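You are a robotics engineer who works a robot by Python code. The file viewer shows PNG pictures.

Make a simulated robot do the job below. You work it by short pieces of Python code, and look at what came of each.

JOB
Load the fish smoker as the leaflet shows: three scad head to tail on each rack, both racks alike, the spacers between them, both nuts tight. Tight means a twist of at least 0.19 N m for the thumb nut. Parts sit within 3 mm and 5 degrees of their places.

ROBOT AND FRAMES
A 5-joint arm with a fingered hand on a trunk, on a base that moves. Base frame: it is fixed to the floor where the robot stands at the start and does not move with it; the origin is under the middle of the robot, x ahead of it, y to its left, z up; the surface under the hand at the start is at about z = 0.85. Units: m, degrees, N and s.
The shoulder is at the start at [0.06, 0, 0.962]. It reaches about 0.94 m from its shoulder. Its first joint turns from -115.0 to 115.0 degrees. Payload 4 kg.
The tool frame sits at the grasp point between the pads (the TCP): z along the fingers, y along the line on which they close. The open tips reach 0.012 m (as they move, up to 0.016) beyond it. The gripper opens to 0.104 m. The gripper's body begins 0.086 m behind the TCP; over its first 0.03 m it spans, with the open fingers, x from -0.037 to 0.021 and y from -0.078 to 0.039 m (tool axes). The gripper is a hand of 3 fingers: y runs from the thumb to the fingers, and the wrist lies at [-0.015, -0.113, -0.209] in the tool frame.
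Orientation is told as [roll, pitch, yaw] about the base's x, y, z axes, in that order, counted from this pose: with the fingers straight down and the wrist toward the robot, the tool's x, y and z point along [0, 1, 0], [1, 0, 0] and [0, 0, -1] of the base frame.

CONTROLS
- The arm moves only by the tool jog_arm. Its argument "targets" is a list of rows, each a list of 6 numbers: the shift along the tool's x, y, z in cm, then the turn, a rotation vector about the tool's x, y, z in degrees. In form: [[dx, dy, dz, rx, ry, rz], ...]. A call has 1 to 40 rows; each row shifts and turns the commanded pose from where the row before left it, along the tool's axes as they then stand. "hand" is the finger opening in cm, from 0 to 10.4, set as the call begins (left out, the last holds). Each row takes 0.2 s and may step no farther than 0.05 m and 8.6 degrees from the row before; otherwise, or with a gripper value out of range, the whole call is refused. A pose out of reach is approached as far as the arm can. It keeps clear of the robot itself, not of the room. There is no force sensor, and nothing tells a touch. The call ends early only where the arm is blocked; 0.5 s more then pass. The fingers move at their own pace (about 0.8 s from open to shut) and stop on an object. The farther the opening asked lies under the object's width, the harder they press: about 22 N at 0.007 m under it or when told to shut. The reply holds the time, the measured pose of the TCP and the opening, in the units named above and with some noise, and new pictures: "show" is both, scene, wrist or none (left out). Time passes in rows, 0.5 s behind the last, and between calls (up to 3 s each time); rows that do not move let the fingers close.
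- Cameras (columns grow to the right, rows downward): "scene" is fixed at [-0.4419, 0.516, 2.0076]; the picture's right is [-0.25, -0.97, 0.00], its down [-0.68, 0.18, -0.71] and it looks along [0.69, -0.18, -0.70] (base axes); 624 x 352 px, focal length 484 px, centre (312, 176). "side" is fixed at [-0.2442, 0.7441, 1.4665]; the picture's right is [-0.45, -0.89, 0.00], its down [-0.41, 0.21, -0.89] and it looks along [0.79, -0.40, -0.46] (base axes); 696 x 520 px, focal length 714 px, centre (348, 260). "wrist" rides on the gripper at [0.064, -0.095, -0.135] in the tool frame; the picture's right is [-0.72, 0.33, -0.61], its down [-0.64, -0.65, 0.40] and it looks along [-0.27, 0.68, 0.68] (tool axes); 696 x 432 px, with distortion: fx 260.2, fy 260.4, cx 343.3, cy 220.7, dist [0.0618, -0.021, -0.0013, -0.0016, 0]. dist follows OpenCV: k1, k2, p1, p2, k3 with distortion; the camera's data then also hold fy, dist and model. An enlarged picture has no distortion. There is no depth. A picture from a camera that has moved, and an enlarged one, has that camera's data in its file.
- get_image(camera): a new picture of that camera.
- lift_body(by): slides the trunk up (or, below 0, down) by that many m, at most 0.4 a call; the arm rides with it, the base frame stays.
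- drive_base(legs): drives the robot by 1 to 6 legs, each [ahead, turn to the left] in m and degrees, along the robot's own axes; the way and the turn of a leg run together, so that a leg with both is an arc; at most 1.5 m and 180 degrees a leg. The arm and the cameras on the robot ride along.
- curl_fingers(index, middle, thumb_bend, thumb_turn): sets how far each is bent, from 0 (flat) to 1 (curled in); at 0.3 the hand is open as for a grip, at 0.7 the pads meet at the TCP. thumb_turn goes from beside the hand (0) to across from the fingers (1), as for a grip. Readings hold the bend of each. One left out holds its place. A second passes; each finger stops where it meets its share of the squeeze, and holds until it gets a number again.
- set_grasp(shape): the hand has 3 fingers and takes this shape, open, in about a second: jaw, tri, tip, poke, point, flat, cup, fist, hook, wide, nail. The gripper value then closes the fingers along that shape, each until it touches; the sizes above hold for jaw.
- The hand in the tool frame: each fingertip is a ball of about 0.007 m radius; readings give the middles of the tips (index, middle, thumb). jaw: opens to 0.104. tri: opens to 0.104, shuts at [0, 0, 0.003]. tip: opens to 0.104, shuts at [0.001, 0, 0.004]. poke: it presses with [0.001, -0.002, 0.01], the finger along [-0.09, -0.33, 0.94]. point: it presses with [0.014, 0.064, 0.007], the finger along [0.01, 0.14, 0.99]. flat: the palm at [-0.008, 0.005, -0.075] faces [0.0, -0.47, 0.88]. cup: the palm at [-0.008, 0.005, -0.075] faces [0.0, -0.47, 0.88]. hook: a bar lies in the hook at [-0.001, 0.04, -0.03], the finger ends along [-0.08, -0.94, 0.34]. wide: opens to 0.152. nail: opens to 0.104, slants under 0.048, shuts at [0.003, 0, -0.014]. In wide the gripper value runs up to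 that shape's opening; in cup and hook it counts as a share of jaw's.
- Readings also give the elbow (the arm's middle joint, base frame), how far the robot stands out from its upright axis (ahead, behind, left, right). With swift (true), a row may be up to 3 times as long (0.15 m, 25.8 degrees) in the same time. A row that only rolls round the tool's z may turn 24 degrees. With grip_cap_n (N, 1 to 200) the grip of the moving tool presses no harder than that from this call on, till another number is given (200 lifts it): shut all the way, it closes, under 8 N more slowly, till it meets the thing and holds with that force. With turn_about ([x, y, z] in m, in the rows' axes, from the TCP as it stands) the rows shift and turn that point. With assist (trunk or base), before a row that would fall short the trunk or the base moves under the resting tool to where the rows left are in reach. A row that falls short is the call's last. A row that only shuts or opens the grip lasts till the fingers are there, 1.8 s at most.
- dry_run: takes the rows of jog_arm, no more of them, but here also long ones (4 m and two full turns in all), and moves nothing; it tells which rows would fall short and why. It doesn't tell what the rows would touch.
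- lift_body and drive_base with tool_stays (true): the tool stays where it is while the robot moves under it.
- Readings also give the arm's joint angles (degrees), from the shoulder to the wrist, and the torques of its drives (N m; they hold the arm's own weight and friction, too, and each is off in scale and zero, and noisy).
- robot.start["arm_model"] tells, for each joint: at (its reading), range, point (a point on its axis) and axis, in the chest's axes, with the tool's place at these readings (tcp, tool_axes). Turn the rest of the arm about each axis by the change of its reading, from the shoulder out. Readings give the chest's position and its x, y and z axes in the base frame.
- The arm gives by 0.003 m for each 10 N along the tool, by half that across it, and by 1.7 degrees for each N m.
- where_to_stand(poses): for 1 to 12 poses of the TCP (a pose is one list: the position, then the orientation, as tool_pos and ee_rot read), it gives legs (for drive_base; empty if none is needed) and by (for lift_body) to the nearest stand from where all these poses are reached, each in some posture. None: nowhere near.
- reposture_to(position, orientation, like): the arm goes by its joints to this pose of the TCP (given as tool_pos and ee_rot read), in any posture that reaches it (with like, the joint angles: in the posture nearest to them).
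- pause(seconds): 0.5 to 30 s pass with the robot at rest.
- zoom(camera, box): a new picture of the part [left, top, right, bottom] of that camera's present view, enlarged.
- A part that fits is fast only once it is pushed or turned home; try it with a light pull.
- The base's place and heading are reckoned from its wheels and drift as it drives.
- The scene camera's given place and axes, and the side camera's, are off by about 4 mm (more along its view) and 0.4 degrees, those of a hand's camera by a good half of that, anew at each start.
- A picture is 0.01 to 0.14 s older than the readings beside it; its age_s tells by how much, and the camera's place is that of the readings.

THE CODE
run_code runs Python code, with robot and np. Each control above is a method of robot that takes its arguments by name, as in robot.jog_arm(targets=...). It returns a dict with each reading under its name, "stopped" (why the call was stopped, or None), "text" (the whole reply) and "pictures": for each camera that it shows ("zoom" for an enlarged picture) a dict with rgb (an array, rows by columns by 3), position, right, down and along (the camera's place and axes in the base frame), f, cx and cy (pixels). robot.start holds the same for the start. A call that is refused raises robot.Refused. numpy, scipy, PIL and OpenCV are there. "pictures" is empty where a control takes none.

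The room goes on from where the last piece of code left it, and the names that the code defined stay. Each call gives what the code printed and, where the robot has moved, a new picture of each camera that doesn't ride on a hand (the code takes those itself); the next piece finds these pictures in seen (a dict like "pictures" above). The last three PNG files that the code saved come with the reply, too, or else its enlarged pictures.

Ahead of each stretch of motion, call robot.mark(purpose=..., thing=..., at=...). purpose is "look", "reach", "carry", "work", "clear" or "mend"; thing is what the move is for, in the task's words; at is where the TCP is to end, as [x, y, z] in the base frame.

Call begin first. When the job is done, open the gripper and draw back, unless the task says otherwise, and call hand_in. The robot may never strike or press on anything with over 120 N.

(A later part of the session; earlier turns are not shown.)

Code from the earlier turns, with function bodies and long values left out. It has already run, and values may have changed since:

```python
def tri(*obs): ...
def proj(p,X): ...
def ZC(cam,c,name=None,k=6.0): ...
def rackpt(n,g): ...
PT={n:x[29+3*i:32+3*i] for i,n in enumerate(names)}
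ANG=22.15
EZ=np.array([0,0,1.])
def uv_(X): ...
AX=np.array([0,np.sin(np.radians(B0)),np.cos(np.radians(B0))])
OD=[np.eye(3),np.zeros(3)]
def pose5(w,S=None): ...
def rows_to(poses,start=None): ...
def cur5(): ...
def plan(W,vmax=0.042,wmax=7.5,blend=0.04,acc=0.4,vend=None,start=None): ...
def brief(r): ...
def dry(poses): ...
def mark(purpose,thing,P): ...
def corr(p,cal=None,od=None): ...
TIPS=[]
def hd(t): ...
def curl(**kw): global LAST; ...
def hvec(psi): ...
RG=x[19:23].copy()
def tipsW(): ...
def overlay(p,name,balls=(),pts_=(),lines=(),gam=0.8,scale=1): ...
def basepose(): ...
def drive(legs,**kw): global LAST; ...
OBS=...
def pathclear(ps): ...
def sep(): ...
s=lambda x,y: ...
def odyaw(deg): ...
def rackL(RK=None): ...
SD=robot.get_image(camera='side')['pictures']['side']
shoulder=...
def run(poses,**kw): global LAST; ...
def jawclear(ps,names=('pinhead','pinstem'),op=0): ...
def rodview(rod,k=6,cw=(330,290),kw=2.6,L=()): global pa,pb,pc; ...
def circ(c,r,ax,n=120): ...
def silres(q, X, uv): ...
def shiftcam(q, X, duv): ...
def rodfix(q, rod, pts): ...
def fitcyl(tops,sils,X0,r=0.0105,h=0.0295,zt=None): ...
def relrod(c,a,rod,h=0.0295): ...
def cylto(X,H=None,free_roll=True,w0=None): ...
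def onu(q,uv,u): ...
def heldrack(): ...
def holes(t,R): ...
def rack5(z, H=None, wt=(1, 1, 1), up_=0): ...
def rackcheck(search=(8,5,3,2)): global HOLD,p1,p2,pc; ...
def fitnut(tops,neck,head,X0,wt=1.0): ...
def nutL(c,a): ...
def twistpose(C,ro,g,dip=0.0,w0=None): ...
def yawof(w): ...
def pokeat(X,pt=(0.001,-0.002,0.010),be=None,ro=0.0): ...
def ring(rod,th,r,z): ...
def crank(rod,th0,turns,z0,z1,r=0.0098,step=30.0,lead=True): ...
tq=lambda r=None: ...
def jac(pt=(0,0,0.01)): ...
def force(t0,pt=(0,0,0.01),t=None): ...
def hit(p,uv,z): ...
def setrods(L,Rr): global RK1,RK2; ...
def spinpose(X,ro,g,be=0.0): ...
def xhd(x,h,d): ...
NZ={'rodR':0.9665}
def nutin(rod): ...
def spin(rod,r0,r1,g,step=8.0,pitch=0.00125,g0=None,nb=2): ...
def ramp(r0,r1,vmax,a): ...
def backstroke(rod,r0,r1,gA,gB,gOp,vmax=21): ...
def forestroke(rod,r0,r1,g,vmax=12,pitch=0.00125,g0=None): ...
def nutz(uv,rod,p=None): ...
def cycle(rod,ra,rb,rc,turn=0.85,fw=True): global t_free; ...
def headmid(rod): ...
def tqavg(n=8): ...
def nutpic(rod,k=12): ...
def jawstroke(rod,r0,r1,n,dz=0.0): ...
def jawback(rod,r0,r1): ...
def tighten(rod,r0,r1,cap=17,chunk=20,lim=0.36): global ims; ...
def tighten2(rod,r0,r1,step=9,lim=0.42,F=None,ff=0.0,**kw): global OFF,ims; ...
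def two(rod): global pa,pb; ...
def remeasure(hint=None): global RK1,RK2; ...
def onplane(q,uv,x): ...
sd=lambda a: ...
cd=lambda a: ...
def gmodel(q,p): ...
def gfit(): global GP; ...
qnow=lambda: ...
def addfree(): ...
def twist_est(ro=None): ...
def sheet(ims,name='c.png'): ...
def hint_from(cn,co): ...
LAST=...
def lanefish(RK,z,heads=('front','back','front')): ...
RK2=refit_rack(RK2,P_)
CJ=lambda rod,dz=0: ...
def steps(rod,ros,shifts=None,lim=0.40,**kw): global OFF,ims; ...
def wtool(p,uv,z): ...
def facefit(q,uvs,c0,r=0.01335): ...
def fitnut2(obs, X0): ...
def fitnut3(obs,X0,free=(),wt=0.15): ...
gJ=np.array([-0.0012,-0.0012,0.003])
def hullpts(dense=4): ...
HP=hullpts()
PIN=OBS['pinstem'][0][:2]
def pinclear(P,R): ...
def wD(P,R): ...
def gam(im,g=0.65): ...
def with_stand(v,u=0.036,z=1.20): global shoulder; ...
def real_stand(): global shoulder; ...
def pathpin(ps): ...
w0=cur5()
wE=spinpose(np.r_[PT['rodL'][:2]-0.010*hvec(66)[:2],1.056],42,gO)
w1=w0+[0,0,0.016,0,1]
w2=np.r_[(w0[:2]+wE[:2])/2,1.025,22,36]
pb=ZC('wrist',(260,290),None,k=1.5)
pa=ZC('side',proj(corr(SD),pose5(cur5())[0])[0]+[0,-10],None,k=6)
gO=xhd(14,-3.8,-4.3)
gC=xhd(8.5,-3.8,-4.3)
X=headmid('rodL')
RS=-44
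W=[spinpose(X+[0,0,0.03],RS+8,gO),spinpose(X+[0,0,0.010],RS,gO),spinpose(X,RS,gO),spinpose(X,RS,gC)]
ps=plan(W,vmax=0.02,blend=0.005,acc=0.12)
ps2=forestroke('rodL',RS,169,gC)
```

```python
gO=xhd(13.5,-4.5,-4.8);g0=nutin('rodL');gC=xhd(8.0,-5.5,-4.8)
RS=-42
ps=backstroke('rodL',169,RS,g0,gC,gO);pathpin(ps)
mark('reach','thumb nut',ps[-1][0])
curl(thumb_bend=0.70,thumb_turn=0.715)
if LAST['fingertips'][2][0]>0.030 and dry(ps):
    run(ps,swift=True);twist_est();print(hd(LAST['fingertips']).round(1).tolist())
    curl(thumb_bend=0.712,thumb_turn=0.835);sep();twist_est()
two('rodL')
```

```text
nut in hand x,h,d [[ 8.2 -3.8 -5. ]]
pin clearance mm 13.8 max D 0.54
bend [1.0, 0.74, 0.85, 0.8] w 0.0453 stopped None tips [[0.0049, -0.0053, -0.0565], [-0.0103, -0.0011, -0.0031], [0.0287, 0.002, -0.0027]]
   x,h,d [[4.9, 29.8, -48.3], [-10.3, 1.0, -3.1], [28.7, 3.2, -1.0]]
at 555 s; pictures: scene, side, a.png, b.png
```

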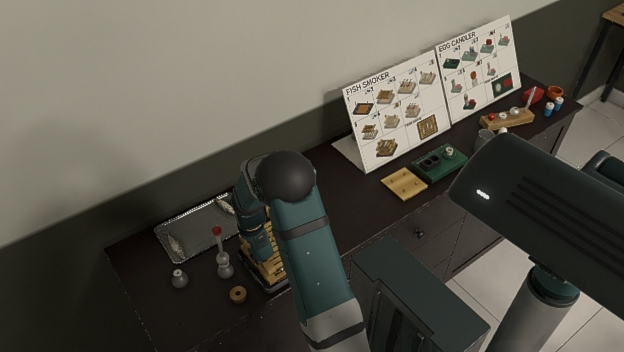

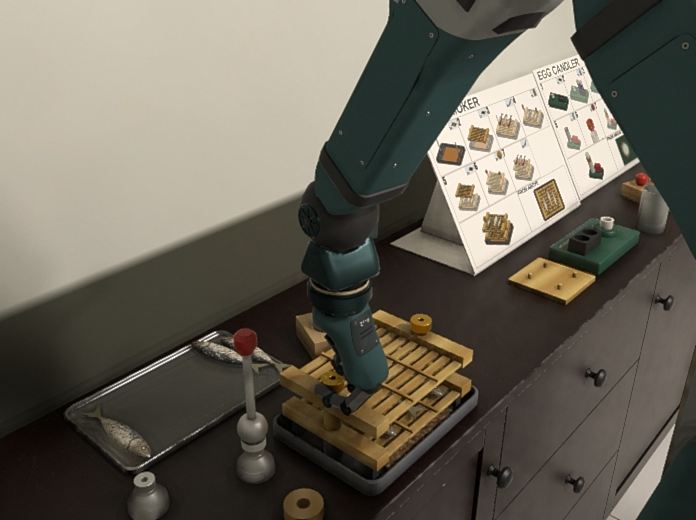

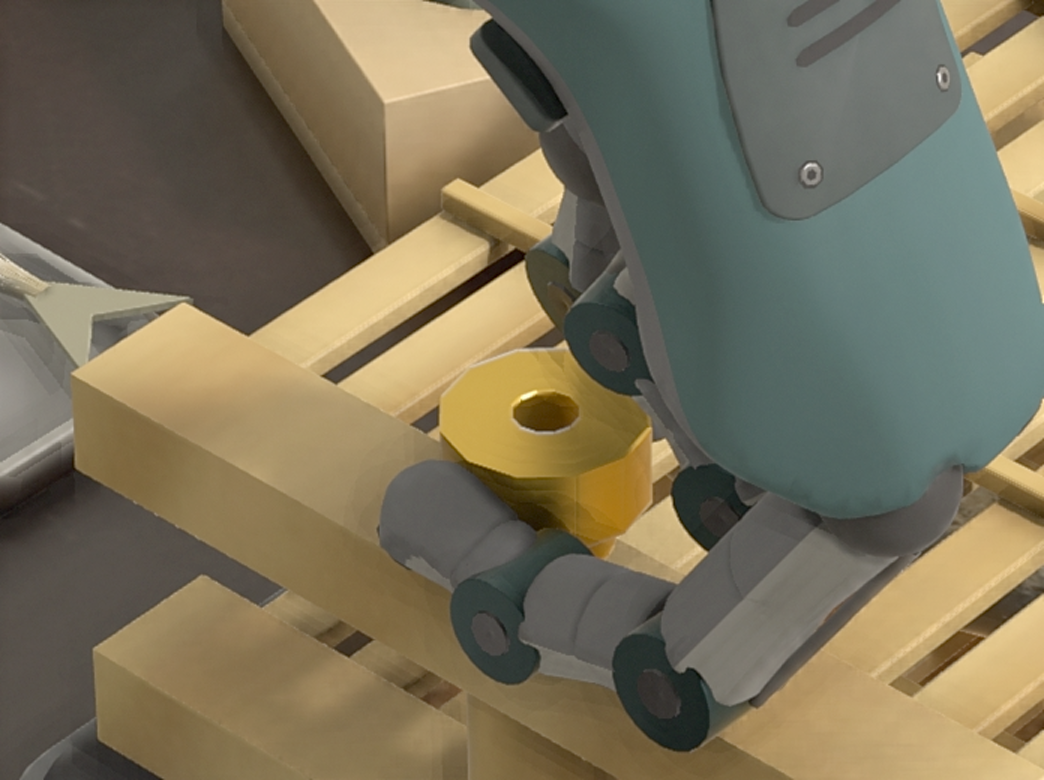

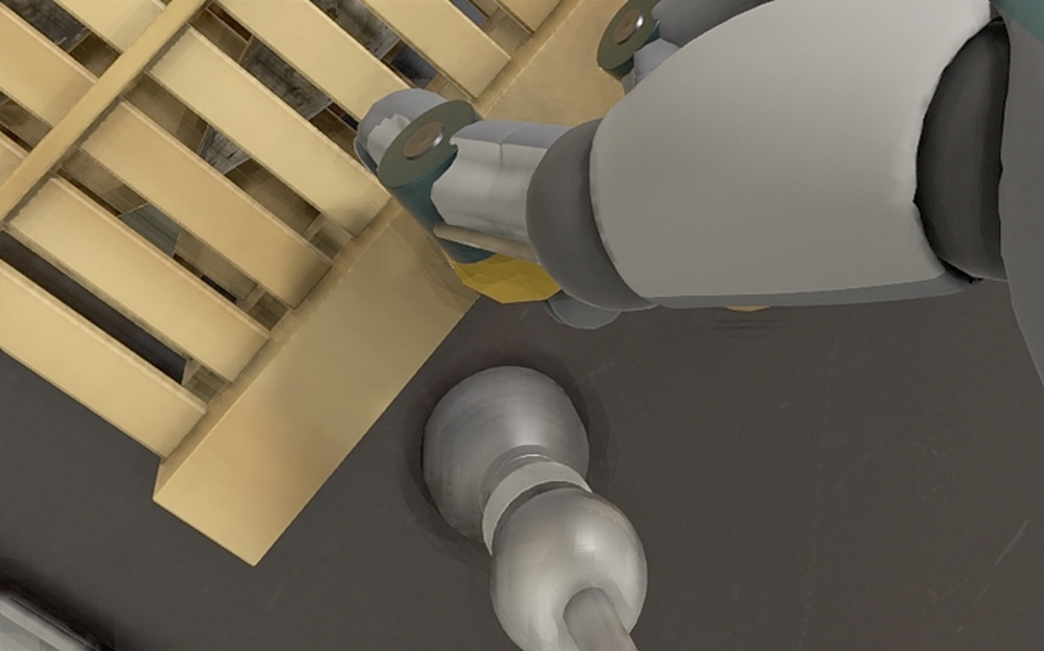

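```python
cn=np.array([hit(pa,s(184,305),0.9413),hit(pa,s(72,374),0.9413)]);co=np.array([RK2[0]+RK2[1]@rackpt(n,RG) for n in ('Lfr','Lfl')]);print(((cn-co)*1000).round(1),hit(pa,s(546,412),0.9663)-PT['rodL'])
twist_est()
mark('mend','thumb nut',cur5())
curl(thumb_bend=0.64,thumb_turn=0.62);twist_est()
d_=(hit(pa,s(546,412),0.9663)-PT['rodL'])[:2]
remeasure(np.r_[d_*0.7,0.8]);two('rodL');nutin('rodL')
```

```text
[[-5.8  0.1  0. ]
 [-5.7 -0.3  0. ]] [-0.0046 -0.0017  0.0114]
  roll 169 F x,y,z [ 0.5 -5.7  3.8] roll resid 0.113 -> twist 0.113
bend [1.0, 0.74, 0.33, 0.63] w 0.0599 stopped None tips [[0.0049, -0.0053, -0.0565], [-0.0104, -0.0019, -0.002], [0.0526, -0.0283, -0.0047]]
   x,h,d [[4.9, 29.8, -48.3], [-10.4, -0.3, -2.7], [52.6, -19.8, -20.8]]
  roll 169 F x,y,z [-0.6  1.1  0.7] roll resid 0.073 -> twist 0.073
edges 217 median 0.43 t [0.3904 0.379  0.9258] yaw,far-down,left-up [22.14  0.    0.  ]
  rodL moved mm [-4.79 -1.14]  rodR moved mm [-1.8   0.04]
nut in hand x,h,d [[ 7.4  1.1 -5. ]]
at 557 s; pictures: scene, side, a.png, b.png
```

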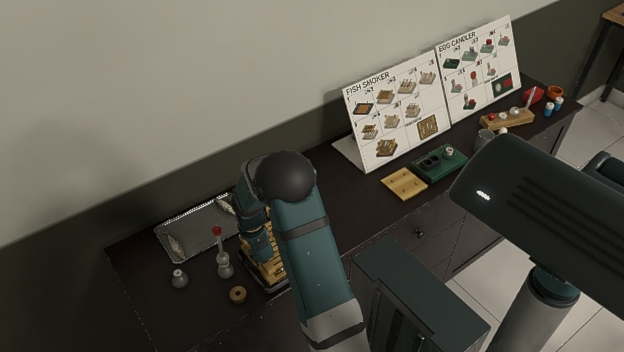

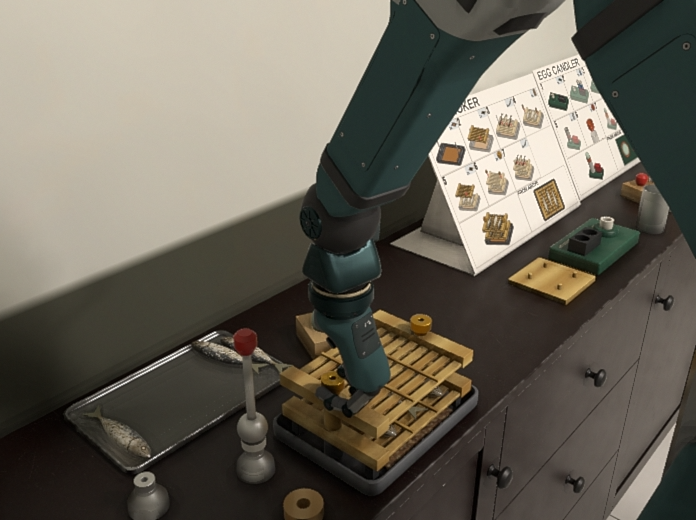

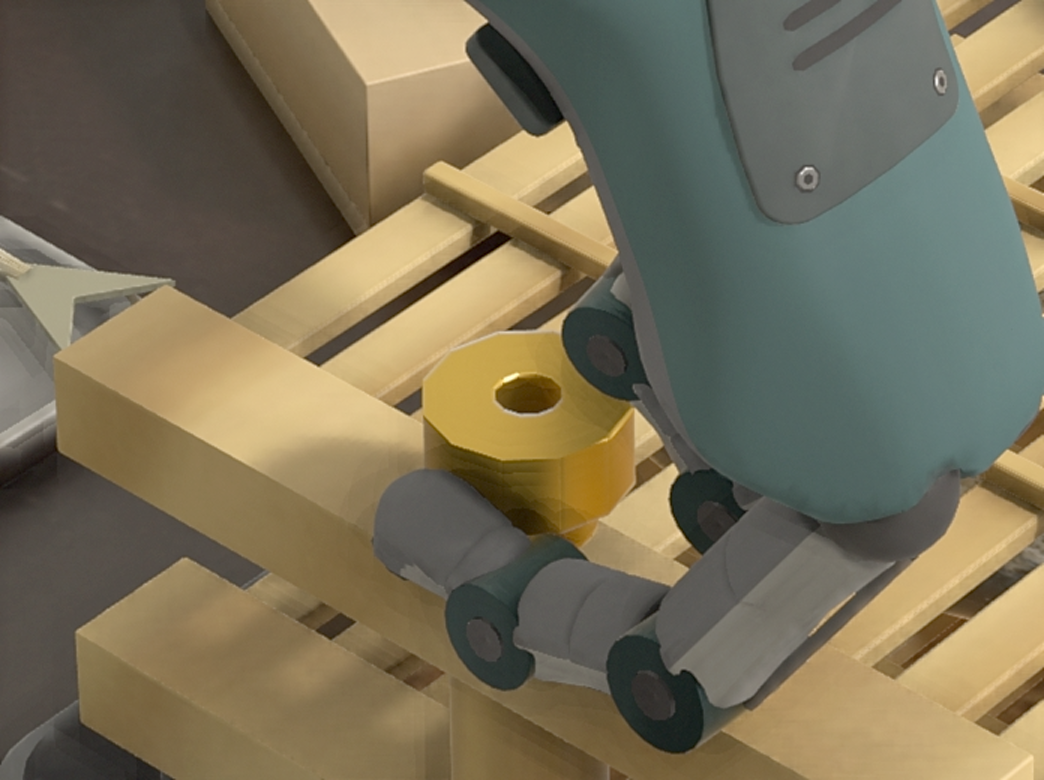

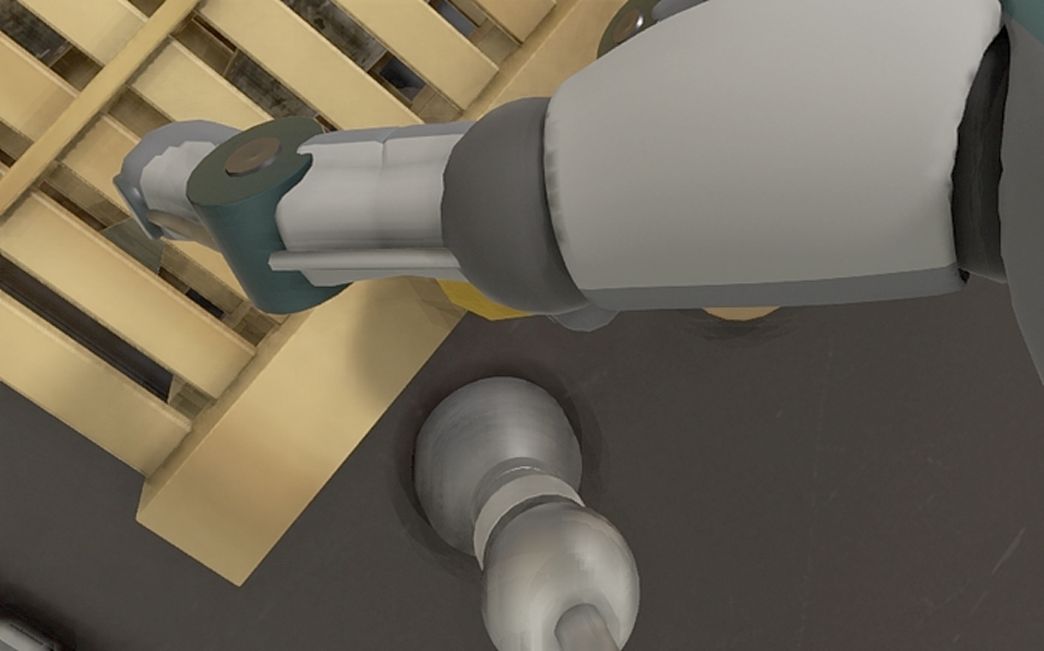

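```python
NZ['rodL']=nutz(s(528,394),'rodL')
g0=nutin('rodL');DB=np.array([0.0012,-0.0002,0])
gO=xhd(11.5,-1.5,-2.3);gC=xhd(5.6,-1.5,-2.3);RS=-43
ps=backstroke('rodL',169,RS,g0,gC,gO);pathpin(ps)
ps2=forestroke('rodL',RS,169,gC);pathpin(ps2)
mark('reach','thumb nut',ps[-1][0])
if dry(ps+ps2):
    run(ps,swift=True);twist_est();print(hd(LAST['fingertips']).round(1).tolist())
    mark('work','thumb nut',ps2[-1][0]);run(ps2,swift=True);print(hd(LAST['fingertips']).round(1).tolist());twist_est()
remeasure();two('rodL')
```

```text
nut top z 0.9666 gap 5.30 mm, col err 2.1 px
nut in hand x,h,d [[ 7.4  1.1 -5.3]]
pin clearance mm 9.7 max D 0.532
pin clearance mm 15.8 max D 0.529
35 rows: every row is in reach
t 560.2 stopped None | true [0.3651 0.4552 0.9575] uv [0.5098 0.284 ] rpy [-0.1 36.9 54.2] | err mm [ 2.1 -1.5 -0.8] deg [ 0.  -0.1  0.1]
   w 0.0603 bend [1.0, 0.74, 0.33, 0.65] tips [[0.0049, -0.0053, -0.0565], [-0.0104, -0.001, -0.0023], [0.0505, -0.0312, -0.0034]] q [101.2  42.6  94.1  43.2 -43.2] tq [ -2.19 -15.61  -3.35   1.33   0.29] trunk [-0.714, 0.276]
  roll -43 F x,y,z [-5.5  0.3 -0.5] roll resid -0.047 -> twist -0.047
[[4.9, 29.8, -48.3], [-10.4, 0.6, -2.4], [50.5, -22.9, -21.5]]
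t 564.7 stopped None | true [0.3543 0.4616 0.9562] uv [0.5022 0.294 ] rpy [  -0.1   37.2 -157.2] | err mm [ 0.2 -1.8 -1.4] deg [ 0.2 -0.2  0.3]
   w 0.0603 bend [1.0, 0.73, 0.33, 0.65] tips [[0.0049, -0.0053, -0.0565], [-0.0105, 0.0029, -0.0038], [0.0505, -0.0312, -0.0034]] q [100.8  32.9 113.1  33.8 168.7] tq [ -0.2  -14.11  -5.1   -0.15   0.06] trunk [-0.714, 0.276]
[[4.9, 29.8, -48.3], [-10.5, 4.6, -1.3], [50.5, -22.9, -21.5]]
  roll 169 F x,y,z [0.4 0.8 0.7] roll resid 0.028 -> twist 0.028
edges 37 median 0.76 t [0.3862 0.3792 0.9258] yaw,far-down,left-up [20.08  0.    0.  ]
  rodL moved mm [-1.25  1.31]  rodR moved mm [-7.06 -0.93]
at 565 s; pictures: scene, side, a.png, b.png
```

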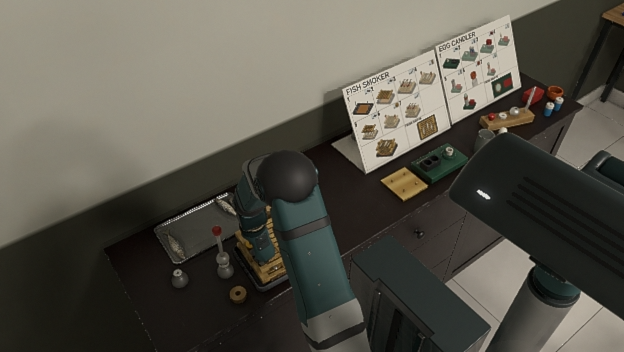

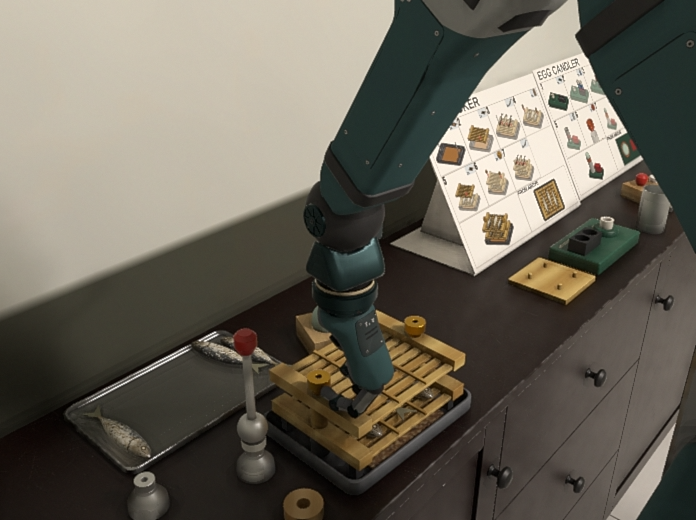

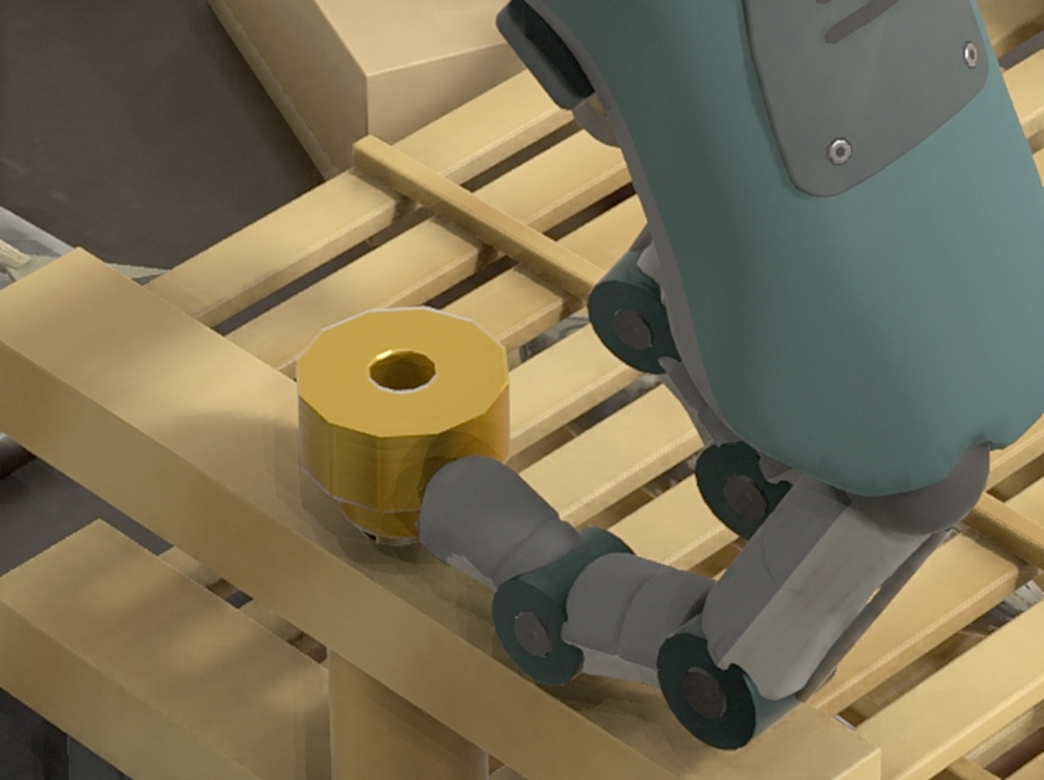

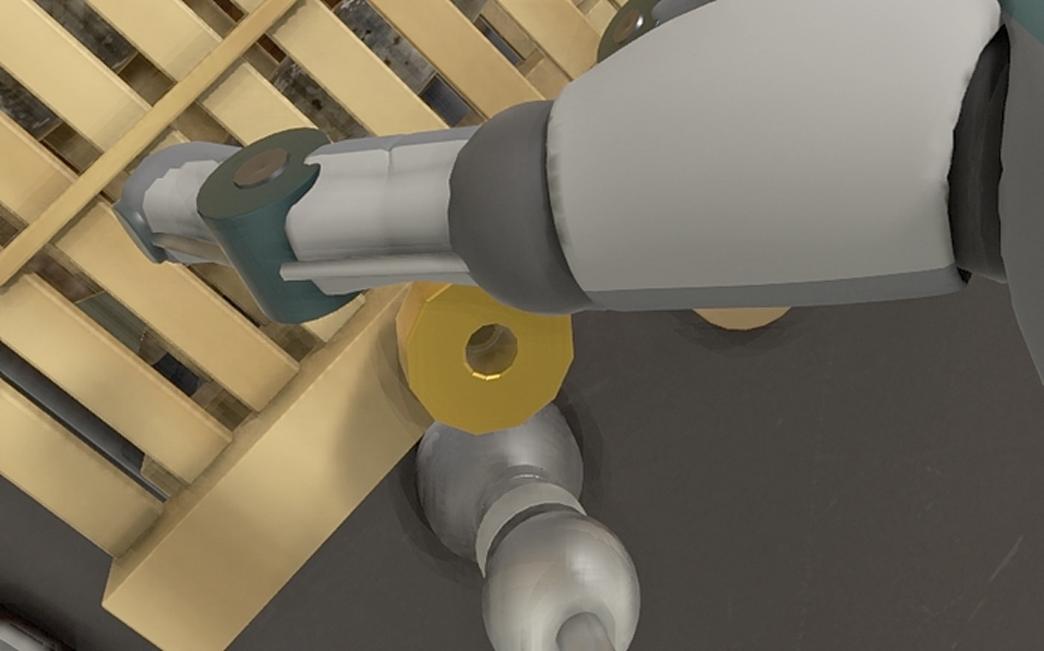

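```python
import inspect
names=['remeasure','setrods','nutz','two','twistpose','jawstroke','jawback','steps','twist_est','run','grip','curl','cycle','backstroke','forestroke','spinpose','hint_from','pinclear','pathpin','jawclear','nutin','nutpic','rodview','refit_rack','plan','dry','pose5','cur5','sync','mark','hit','s','proj']
print(RK2, PT['rodL'], PT['rodR'])
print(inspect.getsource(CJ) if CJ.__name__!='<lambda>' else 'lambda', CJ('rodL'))
pa=ZC('side',proj(corr(SD),np.array([0.355,0.468,0.966]))[0],None,k=6);overlay(pa,'a.png',scale=1.5,gam=0.65)
pb=ZC('wrist',(330,290),None,k=2.6);overlay(pb,'b.png',scale=1.5,gam=0.65)
pc=ZC('side',proj(corr(SD),np.array([0.39,0.39,0.93]))[0],None,k=2.5);overlay(pc,'c.png',scale=1.5,gam=0.65)
```

```text
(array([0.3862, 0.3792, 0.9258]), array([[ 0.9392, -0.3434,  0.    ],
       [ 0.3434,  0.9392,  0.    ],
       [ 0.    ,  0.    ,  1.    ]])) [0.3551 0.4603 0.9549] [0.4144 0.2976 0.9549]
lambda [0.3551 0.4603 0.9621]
at 565 s; pictures: a.png, b.png, c.png
```

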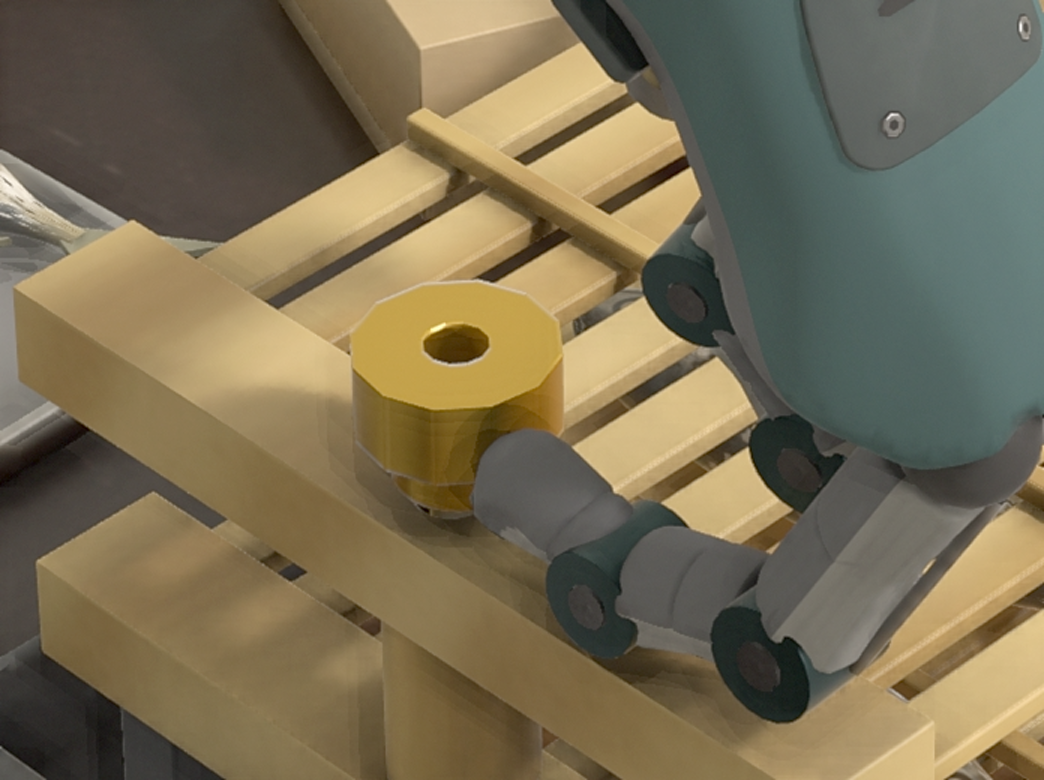

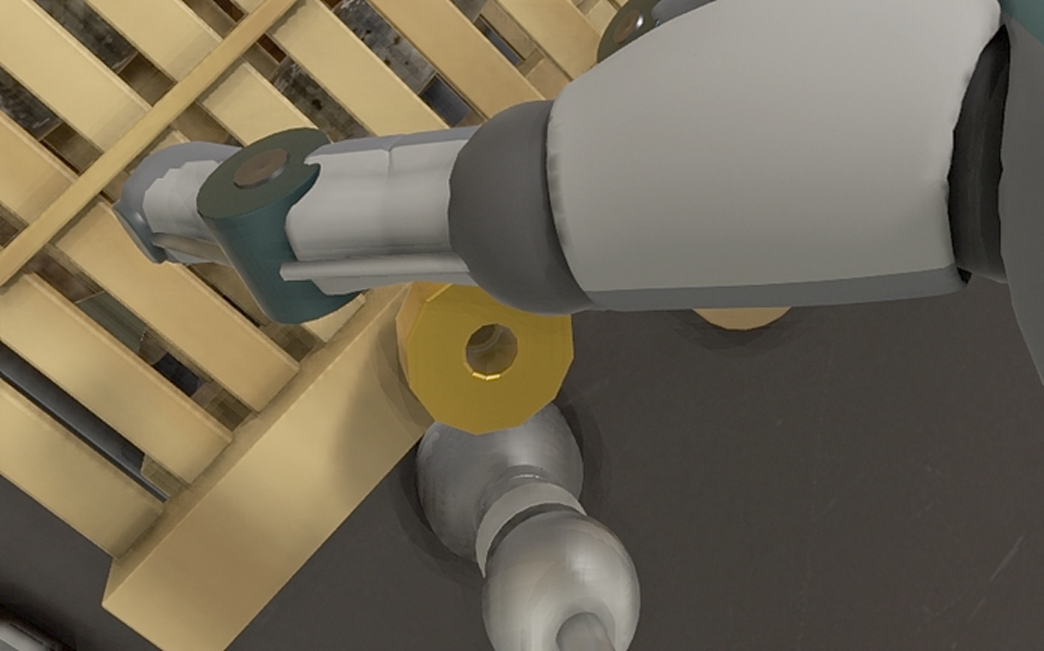

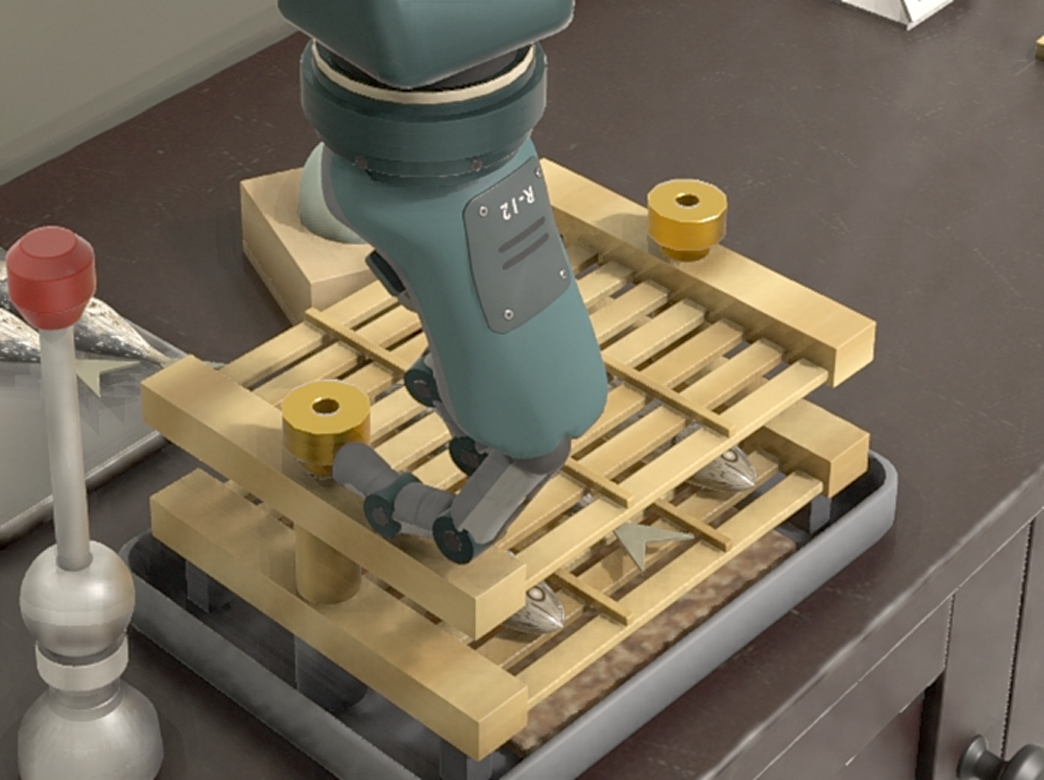

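```python
R_=hit(pc,s(687,200),0.9615);print('rodR',R_)
L_=hit(pa,s(456,343),0.9664);print('rodL side',L_)
L2=hit(pb,s(491,349),0.9664);print('rodL wrist',L2)
print(tri([(corr(pa),s(456,343)),(corr(pb),s(491,349))]) if False else '')
setrods(L_,R_)
P_=remeasure()
print(RK2[0],np.degrees(np.arctan2(RK2[1][1,0],RK2[1][0,0])),PT['rodL'],PT['rodR'])
nutz(s(456,343),'rodL',pa)
overlay(pc,'c.png',lines=rackL(RK2) if True else (),scale=1.5,gam=0.65)
```

```text
rodR [0.4228 0.3069 0.9615]
rodL side [0.3667 0.4715 0.9664]
rodL wrist [0.3699 0.4683 0.9664]

shift mm [10.  10.2  0. ] turn -1.18 span 0.1738 0.1731
edges 233 median 0.48 t [0.3959 0.3899 0.9258] yaw,far-down,left-up [18.59  0.    0.  ]
  rodL moved mm [0.13 0.65]  rodR moved mm [-0.75  0.35]
[0.3959 0.3899 0.9258] 18.59495602910806 [0.3668 0.4721 0.9549] [0.422  0.3073 0.9549]
nut top z 0.9666 gap 5.25 mm, col err 3.4 px
at 565 s; pictures: c.png
```

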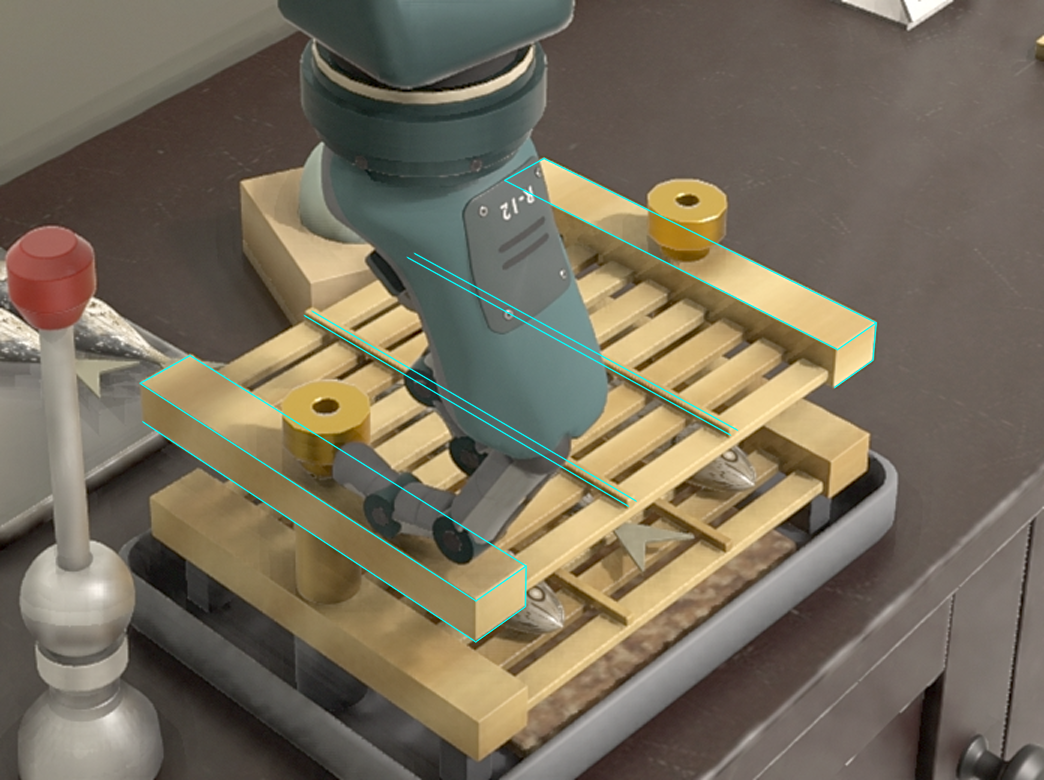

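```python
NZ_=0.9666
c=np.r_[PT['rodL'][:2],NZ_]
overlay(pa,'a.png',balls=tipsW(),lines=nutL(c,EZ)+rackL(RK2),scale=1.5,gam=0.65)
overlay(pb,'b.png',balls=tipsW(),lines=nutL(c,EZ)+rackL(RK2),scale=1.5,gam=0.65)
print(tipsW(), (tipsW()-c)*1000, OD, odyaw if not callable(odyaw) else '')
```

```text
[[0.3286 0.4454 1.0044]
 [0.346  0.4695 0.9575]
 [0.3949 0.4239 0.9777]] [[-38.1915 -26.7186  37.8014]
 [-20.8467  -2.6357  -9.1119]
 [ 28.0911 -48.2481  11.1015]] [array([[ 0.9983, -0.0588,  0.    ],
       [ 0.0588,  0.9983,  0.    ],
       [ 0.    ,  0.    ,  1.    ]]), array([-0.0018,  0.0049,  0.    ])]
at 565 s; pictures: a.png, b.png
```

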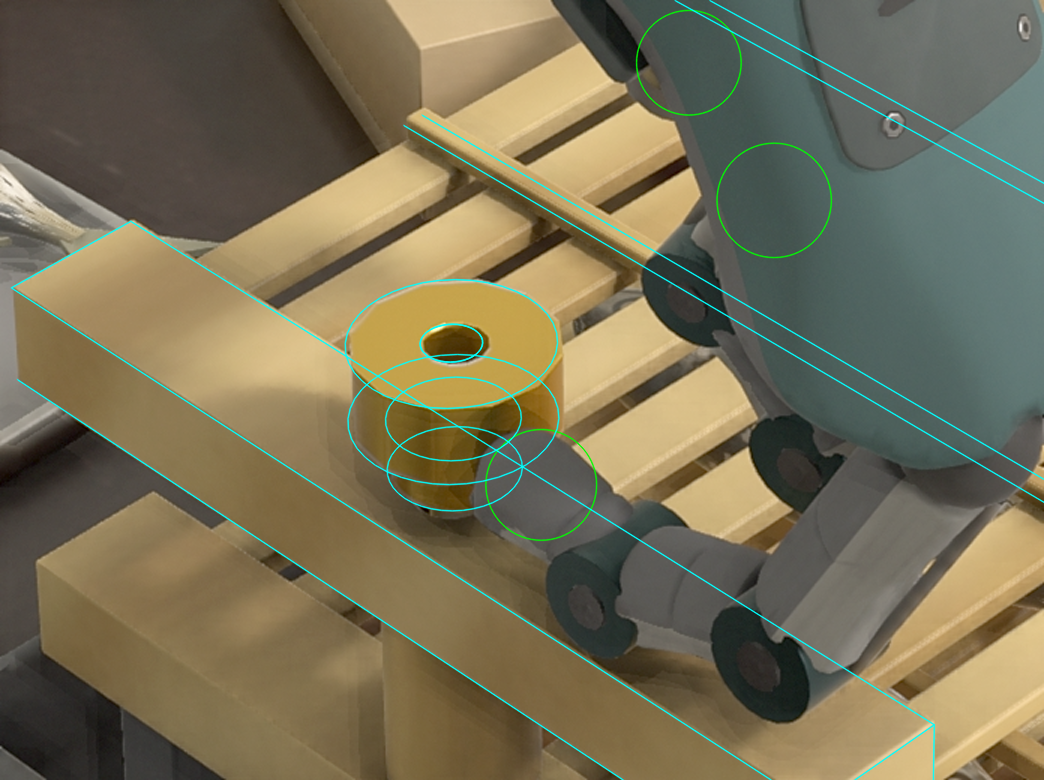

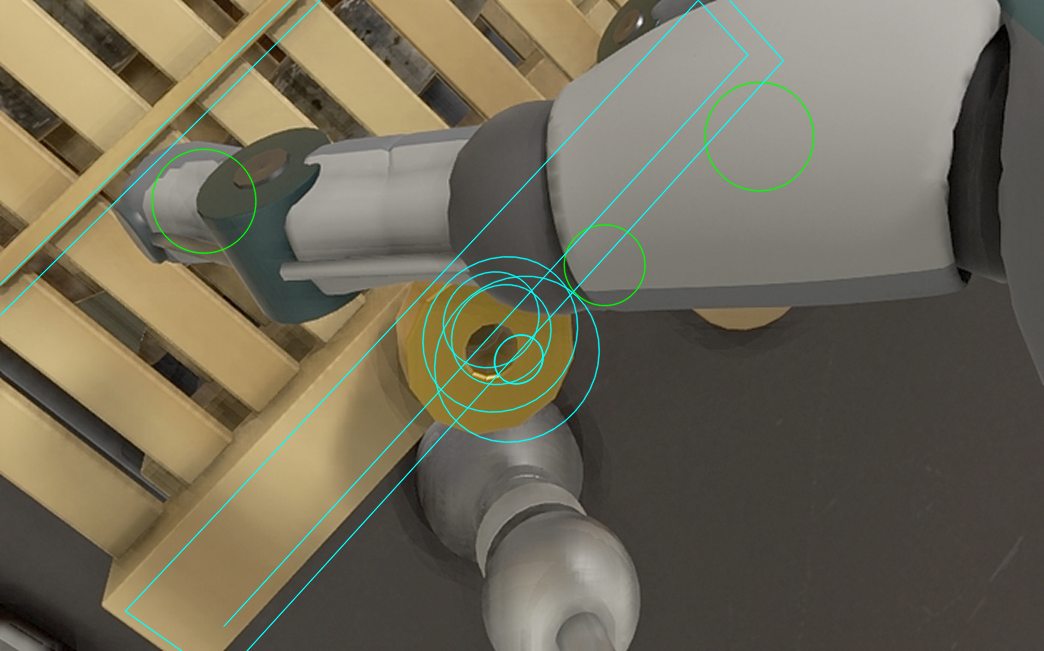

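```python
pw169=ZC('wrist',(330,290),None,k=2.6);pw169['od']=[OD[0].copy(),OD[1].copy()]
print('NZ',NZ,'PIN',PIN,OBS['pinhead'],OBS['pinstem'],gJ,AX,HP.shape,HP.min(0),HP.max(0))
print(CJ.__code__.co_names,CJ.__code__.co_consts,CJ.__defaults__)
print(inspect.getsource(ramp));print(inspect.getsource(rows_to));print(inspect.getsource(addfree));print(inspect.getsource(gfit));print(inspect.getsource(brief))
w=cur5();print(w)
for ro in (-55,-45,-40,-35,-25,0,25,35,45,55,65):
    w=twistpose(CJ('rodL'),ro,gJ,w0=np.r_[CJ('rodL'),40,ro]);P,R=pose5(w)
    print(ro,w.round(4),'yaw',round(np.degrees(np.arctan2(R[1,1],R[0,1])),1),'xz',R[2,0].round(2),'pin',round(1000*pinclear(P,R),1),'D',round(wD(P,R),3),end=' ');jawclear([(P,R)],op=0.005)
```

```text
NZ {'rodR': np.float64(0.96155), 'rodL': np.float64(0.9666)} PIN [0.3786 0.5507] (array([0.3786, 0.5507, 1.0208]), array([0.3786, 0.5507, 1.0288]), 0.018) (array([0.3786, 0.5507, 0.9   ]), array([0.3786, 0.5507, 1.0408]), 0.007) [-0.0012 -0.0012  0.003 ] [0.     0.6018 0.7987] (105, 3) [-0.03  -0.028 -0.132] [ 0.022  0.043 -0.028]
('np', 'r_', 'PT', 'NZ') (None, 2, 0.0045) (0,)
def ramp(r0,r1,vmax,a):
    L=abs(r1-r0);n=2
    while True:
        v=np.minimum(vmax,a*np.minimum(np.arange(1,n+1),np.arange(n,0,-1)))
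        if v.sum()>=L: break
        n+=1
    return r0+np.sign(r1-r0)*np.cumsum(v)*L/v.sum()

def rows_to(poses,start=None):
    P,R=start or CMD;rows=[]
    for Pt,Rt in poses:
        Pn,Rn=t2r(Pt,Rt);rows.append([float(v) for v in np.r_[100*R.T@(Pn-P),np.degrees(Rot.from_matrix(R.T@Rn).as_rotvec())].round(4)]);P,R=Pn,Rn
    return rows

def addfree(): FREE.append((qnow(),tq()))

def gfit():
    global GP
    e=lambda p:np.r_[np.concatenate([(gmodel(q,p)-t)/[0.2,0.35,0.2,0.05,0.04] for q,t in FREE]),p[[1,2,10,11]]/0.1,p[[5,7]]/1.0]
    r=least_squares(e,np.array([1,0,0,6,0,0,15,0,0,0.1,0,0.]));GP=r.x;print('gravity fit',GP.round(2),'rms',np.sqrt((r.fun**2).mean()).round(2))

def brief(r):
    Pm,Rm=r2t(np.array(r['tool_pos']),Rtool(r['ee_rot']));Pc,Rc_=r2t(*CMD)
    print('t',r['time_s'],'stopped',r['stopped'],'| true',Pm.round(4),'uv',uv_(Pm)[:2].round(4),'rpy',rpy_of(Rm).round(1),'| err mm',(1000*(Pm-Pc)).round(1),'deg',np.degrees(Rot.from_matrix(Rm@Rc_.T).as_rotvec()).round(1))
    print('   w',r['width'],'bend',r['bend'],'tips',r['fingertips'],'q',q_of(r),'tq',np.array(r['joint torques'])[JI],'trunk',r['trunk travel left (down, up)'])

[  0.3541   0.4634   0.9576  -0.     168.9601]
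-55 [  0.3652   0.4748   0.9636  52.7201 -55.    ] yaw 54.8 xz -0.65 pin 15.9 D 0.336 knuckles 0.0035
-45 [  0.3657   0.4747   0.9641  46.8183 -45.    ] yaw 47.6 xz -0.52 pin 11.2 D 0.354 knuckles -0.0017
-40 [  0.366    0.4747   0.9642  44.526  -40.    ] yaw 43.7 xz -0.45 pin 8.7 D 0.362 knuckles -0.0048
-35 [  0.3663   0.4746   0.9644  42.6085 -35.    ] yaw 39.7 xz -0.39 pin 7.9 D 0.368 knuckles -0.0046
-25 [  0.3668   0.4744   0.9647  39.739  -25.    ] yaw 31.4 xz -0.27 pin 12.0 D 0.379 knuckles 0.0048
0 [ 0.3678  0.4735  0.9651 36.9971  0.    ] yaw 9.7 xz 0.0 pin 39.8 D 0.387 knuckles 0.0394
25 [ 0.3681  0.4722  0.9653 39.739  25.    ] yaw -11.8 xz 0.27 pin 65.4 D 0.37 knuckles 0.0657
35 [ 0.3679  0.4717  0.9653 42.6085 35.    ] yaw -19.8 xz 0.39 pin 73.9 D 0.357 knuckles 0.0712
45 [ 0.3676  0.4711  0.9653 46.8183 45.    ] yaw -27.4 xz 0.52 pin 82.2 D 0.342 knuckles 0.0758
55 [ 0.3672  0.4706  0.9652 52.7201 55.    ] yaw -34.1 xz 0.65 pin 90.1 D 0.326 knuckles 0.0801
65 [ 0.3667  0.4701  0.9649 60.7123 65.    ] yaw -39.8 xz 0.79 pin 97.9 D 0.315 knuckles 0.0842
at 565 s; pictures: 1417_zoom.png
```

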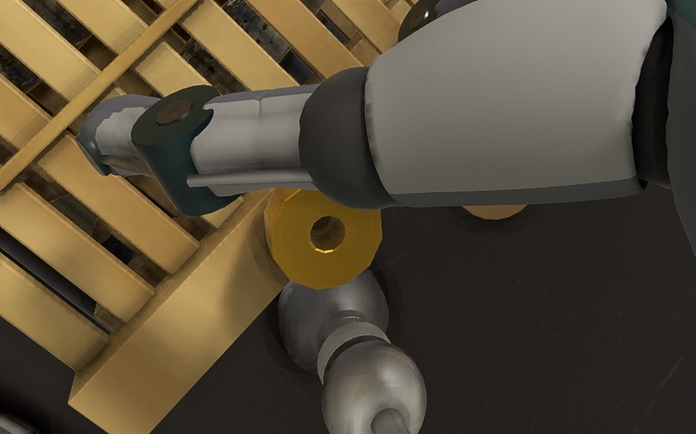

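```python
for kw,b,t in TIPS[-45:]:
    print({k[:7] if k!='thumb_turn' else 'turn':v for k,v in kw.items()},b,'M',hd(t)[1].round(1),'T',hd(t)[2].round(1))
print(hd([gC]),hd([gO]))
```

```text
{'thumb_b': 0.725, 'turn': 0.85} [0.49, 0.75, 0.75, 0.82] M [-10.1   0.8  -4.3] T [28.8 -5.4 -5. ]
Traceback (most recent call last):
  File "code325", line 2, in <module>
    print({k[:7] if k!='thumb_turn' else 'turn':v for k,v in kw.items()},b,'M',hd(t)[1].round(1),'T',hd(t)[2].round(1))
                                                             ^^^^^^^^
AttributeError: 'str' object has no attribute 'items'
at 565 s; pictures: none, as the robot has not moved
```

```python
for e in TIPS[-50:]:
    kw,b,t=e[:3]
    print(kw if isinstance(kw,str) else list(kw.values()),b,'M',hd(t)[1].round(1),'T',hd(t)[2].round(1))
print(hd([gC]),hd([gO]))
```

```text
wait [0.56, 0.82, 0.63, 0.87] M [ -8.8   9.8 -23.5] T [ 22.8 -17.4 -11.1]
[0.71, 0.668, 0.752] [0.56, 0.75, 0.67, 0.81] M [-9.8  2.8 -7.2] T [ 31.3 -14.3  -9. ]
[0.495, 0.728, 0.71, 0.745] [0.49, 0.72, 0.71, 0.8] M [-10.8   0.7   1.7] T [31.6 -6.6 -5.4]
[0.705, 0.72] [0.49, 0.72, 0.72, 0.77] M [-10.8   0.7   1.7] T [35.1 -8.4 -6.6]
[0.745] [0.49, 0.74, 0.72, 0.77] M [-9.6  1.3 -3.2] T [35.1 -8.4 -6.6]
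[0.725, 0.85] [0.49, 0.75, 0.75, 0.82] M [-10.1   0.8  -4.3] T [28.8 -5.4 -5. ]
wait [0.51, 0.75, 0.66, 0.86] M [-11.    0.6  -7.4] T [24.4 -9.2 -5.3]
[0.67, 0.74] [0.51, 0.77, 0.66, 0.77] M [ -9.5   0.4 -10.2] T [ 36.5 -14.5 -10.5]
[0.82, 0.72] [0.68, 0.73, 0.66, 0.78] M [-10.7   2.5   0.5] T [ 34.  -10.8  -8. ]
wait [0.74, 0.72, 0.67, 0.79] M [-10.7   2.5   2.1] T [ 34.  -10.8  -8. ]
wait [0.8, 0.72, 0.67, 0.78] M [-10.7   2.5   2.1] T [ 35.2 -11.   -8.4]
[0.712, 0.85] [0.82, 0.72, 0.69, 0.86] M [-10.4   1.5   2.7] T [26.5 -6.6 -4.7]
wait [0.82, 0.72, 0.7, 0.87] M [-11.    2.5   2. ] T [24.8 -8.2 -3.4]
[0.808, 0.7, 0.675, 0.75] [0.8, 0.7, 0.68, 0.87] M [-11.    3.2   7.7] T [ 24.1 -12.5  -6.2]
wait [0.8, 0.7, 0.68, 0.86] M [-11.    3.2   7.7] T [ 25. -12.  -7.]
[0.665, 0.745] [0.8, 0.7, 0.68, 0.85] M [-11.    3.2   7.7] T [ 25.7 -14.1  -7.2]
[0.722, 0.85] [0.8, 0.71, 0.74, 0.88] M [-11.8   2.3   4.5] T [24.5  3.6 -0.4]
[0.68, 0.755] [0.8, 0.69, 0.69, 0.82] M [-10.2   2.2   7.9] T [ 29.9 -11.7  -7.3]
[0.7, 0.86] [0.8, 0.7, 0.7, 0.89] M [-11.9   1.9   6.1] T [21.7 -9.5 -4.2]
[0.685, 0.775] [0.8, 0.7, 0.68, 0.89] M [-12.1   1.7   5.7] T [ 20.8 -12.7  -5.3]
[0.7, 0.93] [0.8, 0.69, 0.7, 0.92] M [-12.9   3.6   8.6] T [ 17.3 -10.1  -3.6]
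wait [0.8, 0.68, 0.7, 0.92] M [-12.9   3.6   8.6] T [17.3 -9.  -2.8]
[0.668, 0.875] [0.8, 0.66, 0.67, 0.92] M [-13.2   4.6  10.7] T [ 17.4 -14.3  -6.6]
[1.0, 0.738, 0.68, 0.765] [0.87, 0.73, 0.69, 0.83] M [-10.5   0.9  -0.1] T [ 29.8 -10.7  -7.2]
[0.7, 0.915] [1.0, 0.71, 0.7, 0.92] M [-9.9  4.7  3.6] T [ 19.4 -11.2  -4.1]
wait [1.0, 0.71, 0.7, 0.92] M [-9.9  4.7  3.6] T [ 18.8 -11.2  -3.6]
[0.675, 0.865] [1.0, 0.71, 0.69, 0.88] M [-10.    5.2   4.8] T [ 23.9 -14.5  -7.4]
[0.668, 0.795] [1.0, 0.71, 0.66, 0.85] M [-9.7  5.6  5.1] T [ 26.3 -14.   -8.3]
[0.755, 0.795] [1.0, 0.71, 0.81, 0.83] M [-9.7  5.6  5.1] T [25.1  1.1 -1.7]
[0.585, 0.68, 0.765] [1.0, 0.58, 0.67, 0.83] M [-11.   15.7  17.4] T [28.  -9.7 -7.3]
[0.738, 0.68, 0.755] [1.0, 0.73, 0.39, 0.79] M [-9.7  2.  -0.9] T [ 31.6 -10.9  -7.8]
[0.7, 0.915] [1.0, 0.72, 0.69, 0.92] M [-10.6   3.4   2.6] T [ 18.6 -10.7  -4.2]
wait [1.0, 0.72, 0.7, 0.92] M [-11.7   4.2   2.7] T [ 18.6 -10.7  -4.2]
[0.67, 0.86] [1.0, 0.73, 0.44, 0.9] M [-10.2   1.7  -0.6] T [ 18.2 -13.7  -6.1]
[0.45] [1.0, 0.54, 0.68, 0.92] M [-10.8  20.3  20.1] T [ 18.3 -13.   -5.8]
[1.0, 0.738, 0.68, 0.69] [0.73, 0.85, 0.88, 0.79] M [ -9.2  13.5 -29.9] T [ 26.   16.7 -10.9]
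[0.75, 0.7, 0.9] [1.0, 0.75, 0.4, 0.87] M [-11.3  -0.1  -4.8] T [ 21.6 -11.6  -5.1]
[0.68, 0.69] [1.0, 0.75, 0.34, 0.73] M [-10.6  -1.6  -6. ] T [ 39.9 -17.4 -14.8]
[0.7, 0.865] [1.0, 0.75, 0.38, 0.84] M [-9.9  1.4 -6.3] T [ 26.  -10.4  -4.7]
[0.68, 0.7] [1.0, 0.77, 0.68, 0.72] M [-10.3  -0.7 -10.2] T [ 40.6 -20.4 -14.3]
[0.695, 0.85] [1.0, 0.75, 0.38, 0.92] M [-10.1   1.7  -4.6] T [ 18.9 -20.2  -9.1]
[0.68, 0.7] [1.0, 0.75, 0.35, 0.74] M [-10.1   1.4  -5.3] T [ 40.4 -21.3 -16.8]
[0.695, 0.85] [1.0, 0.75, 0.38, 0.9] M [-9.8  0.4 -5.5] T [ 21.6 -17.3  -8.1]
[0.68, 0.7] [1.0, 0.75, 0.33, 0.73] M [-9.5  0.5 -6.4] T [ 40.2 -18.1 -15.7]
[0.695, 0.85] [1.0, 0.75, 0.7, 0.88] M [-9.5  0.5 -6.4] T [ 21.1 -21.7 -10.4]
[0.62, 0.66, 0.72] [0.87, 0.76, 0.62, 0.77] M [-9.9  0.7 -7. ] T [ 36.5 -17.9 -14.3]
[1.0, 0.745, 0.68, 0.69] [0.79, 0.74, 0.68, 0.86] M [-9.2  1.5 -2.7] T [ 24.8 -11.8  -6.6]
[0.705, 0.86] [1.0, 0.73, 0.7, 0.91] M [-10.9   1.8  -0.4] T [ 21.4 -12.4  -5.8]
[0.7, 0.715] [1.0, 0.74, 0.85, 0.8] M [-10.3   1.   -3.1] T [28.7  3.2 -1. ]
[0.64, 0.62] [1.0, 0.74, 0.33, 0.63] M [-10.4  -0.3  -2.7] T [ 52.6 -19.8 -20.8]
[[ 5.6 -1.5 -2.3]] [[11.5 -1.5 -2.3]]
at 565 s; pictures: none, as the robot has not moved
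```

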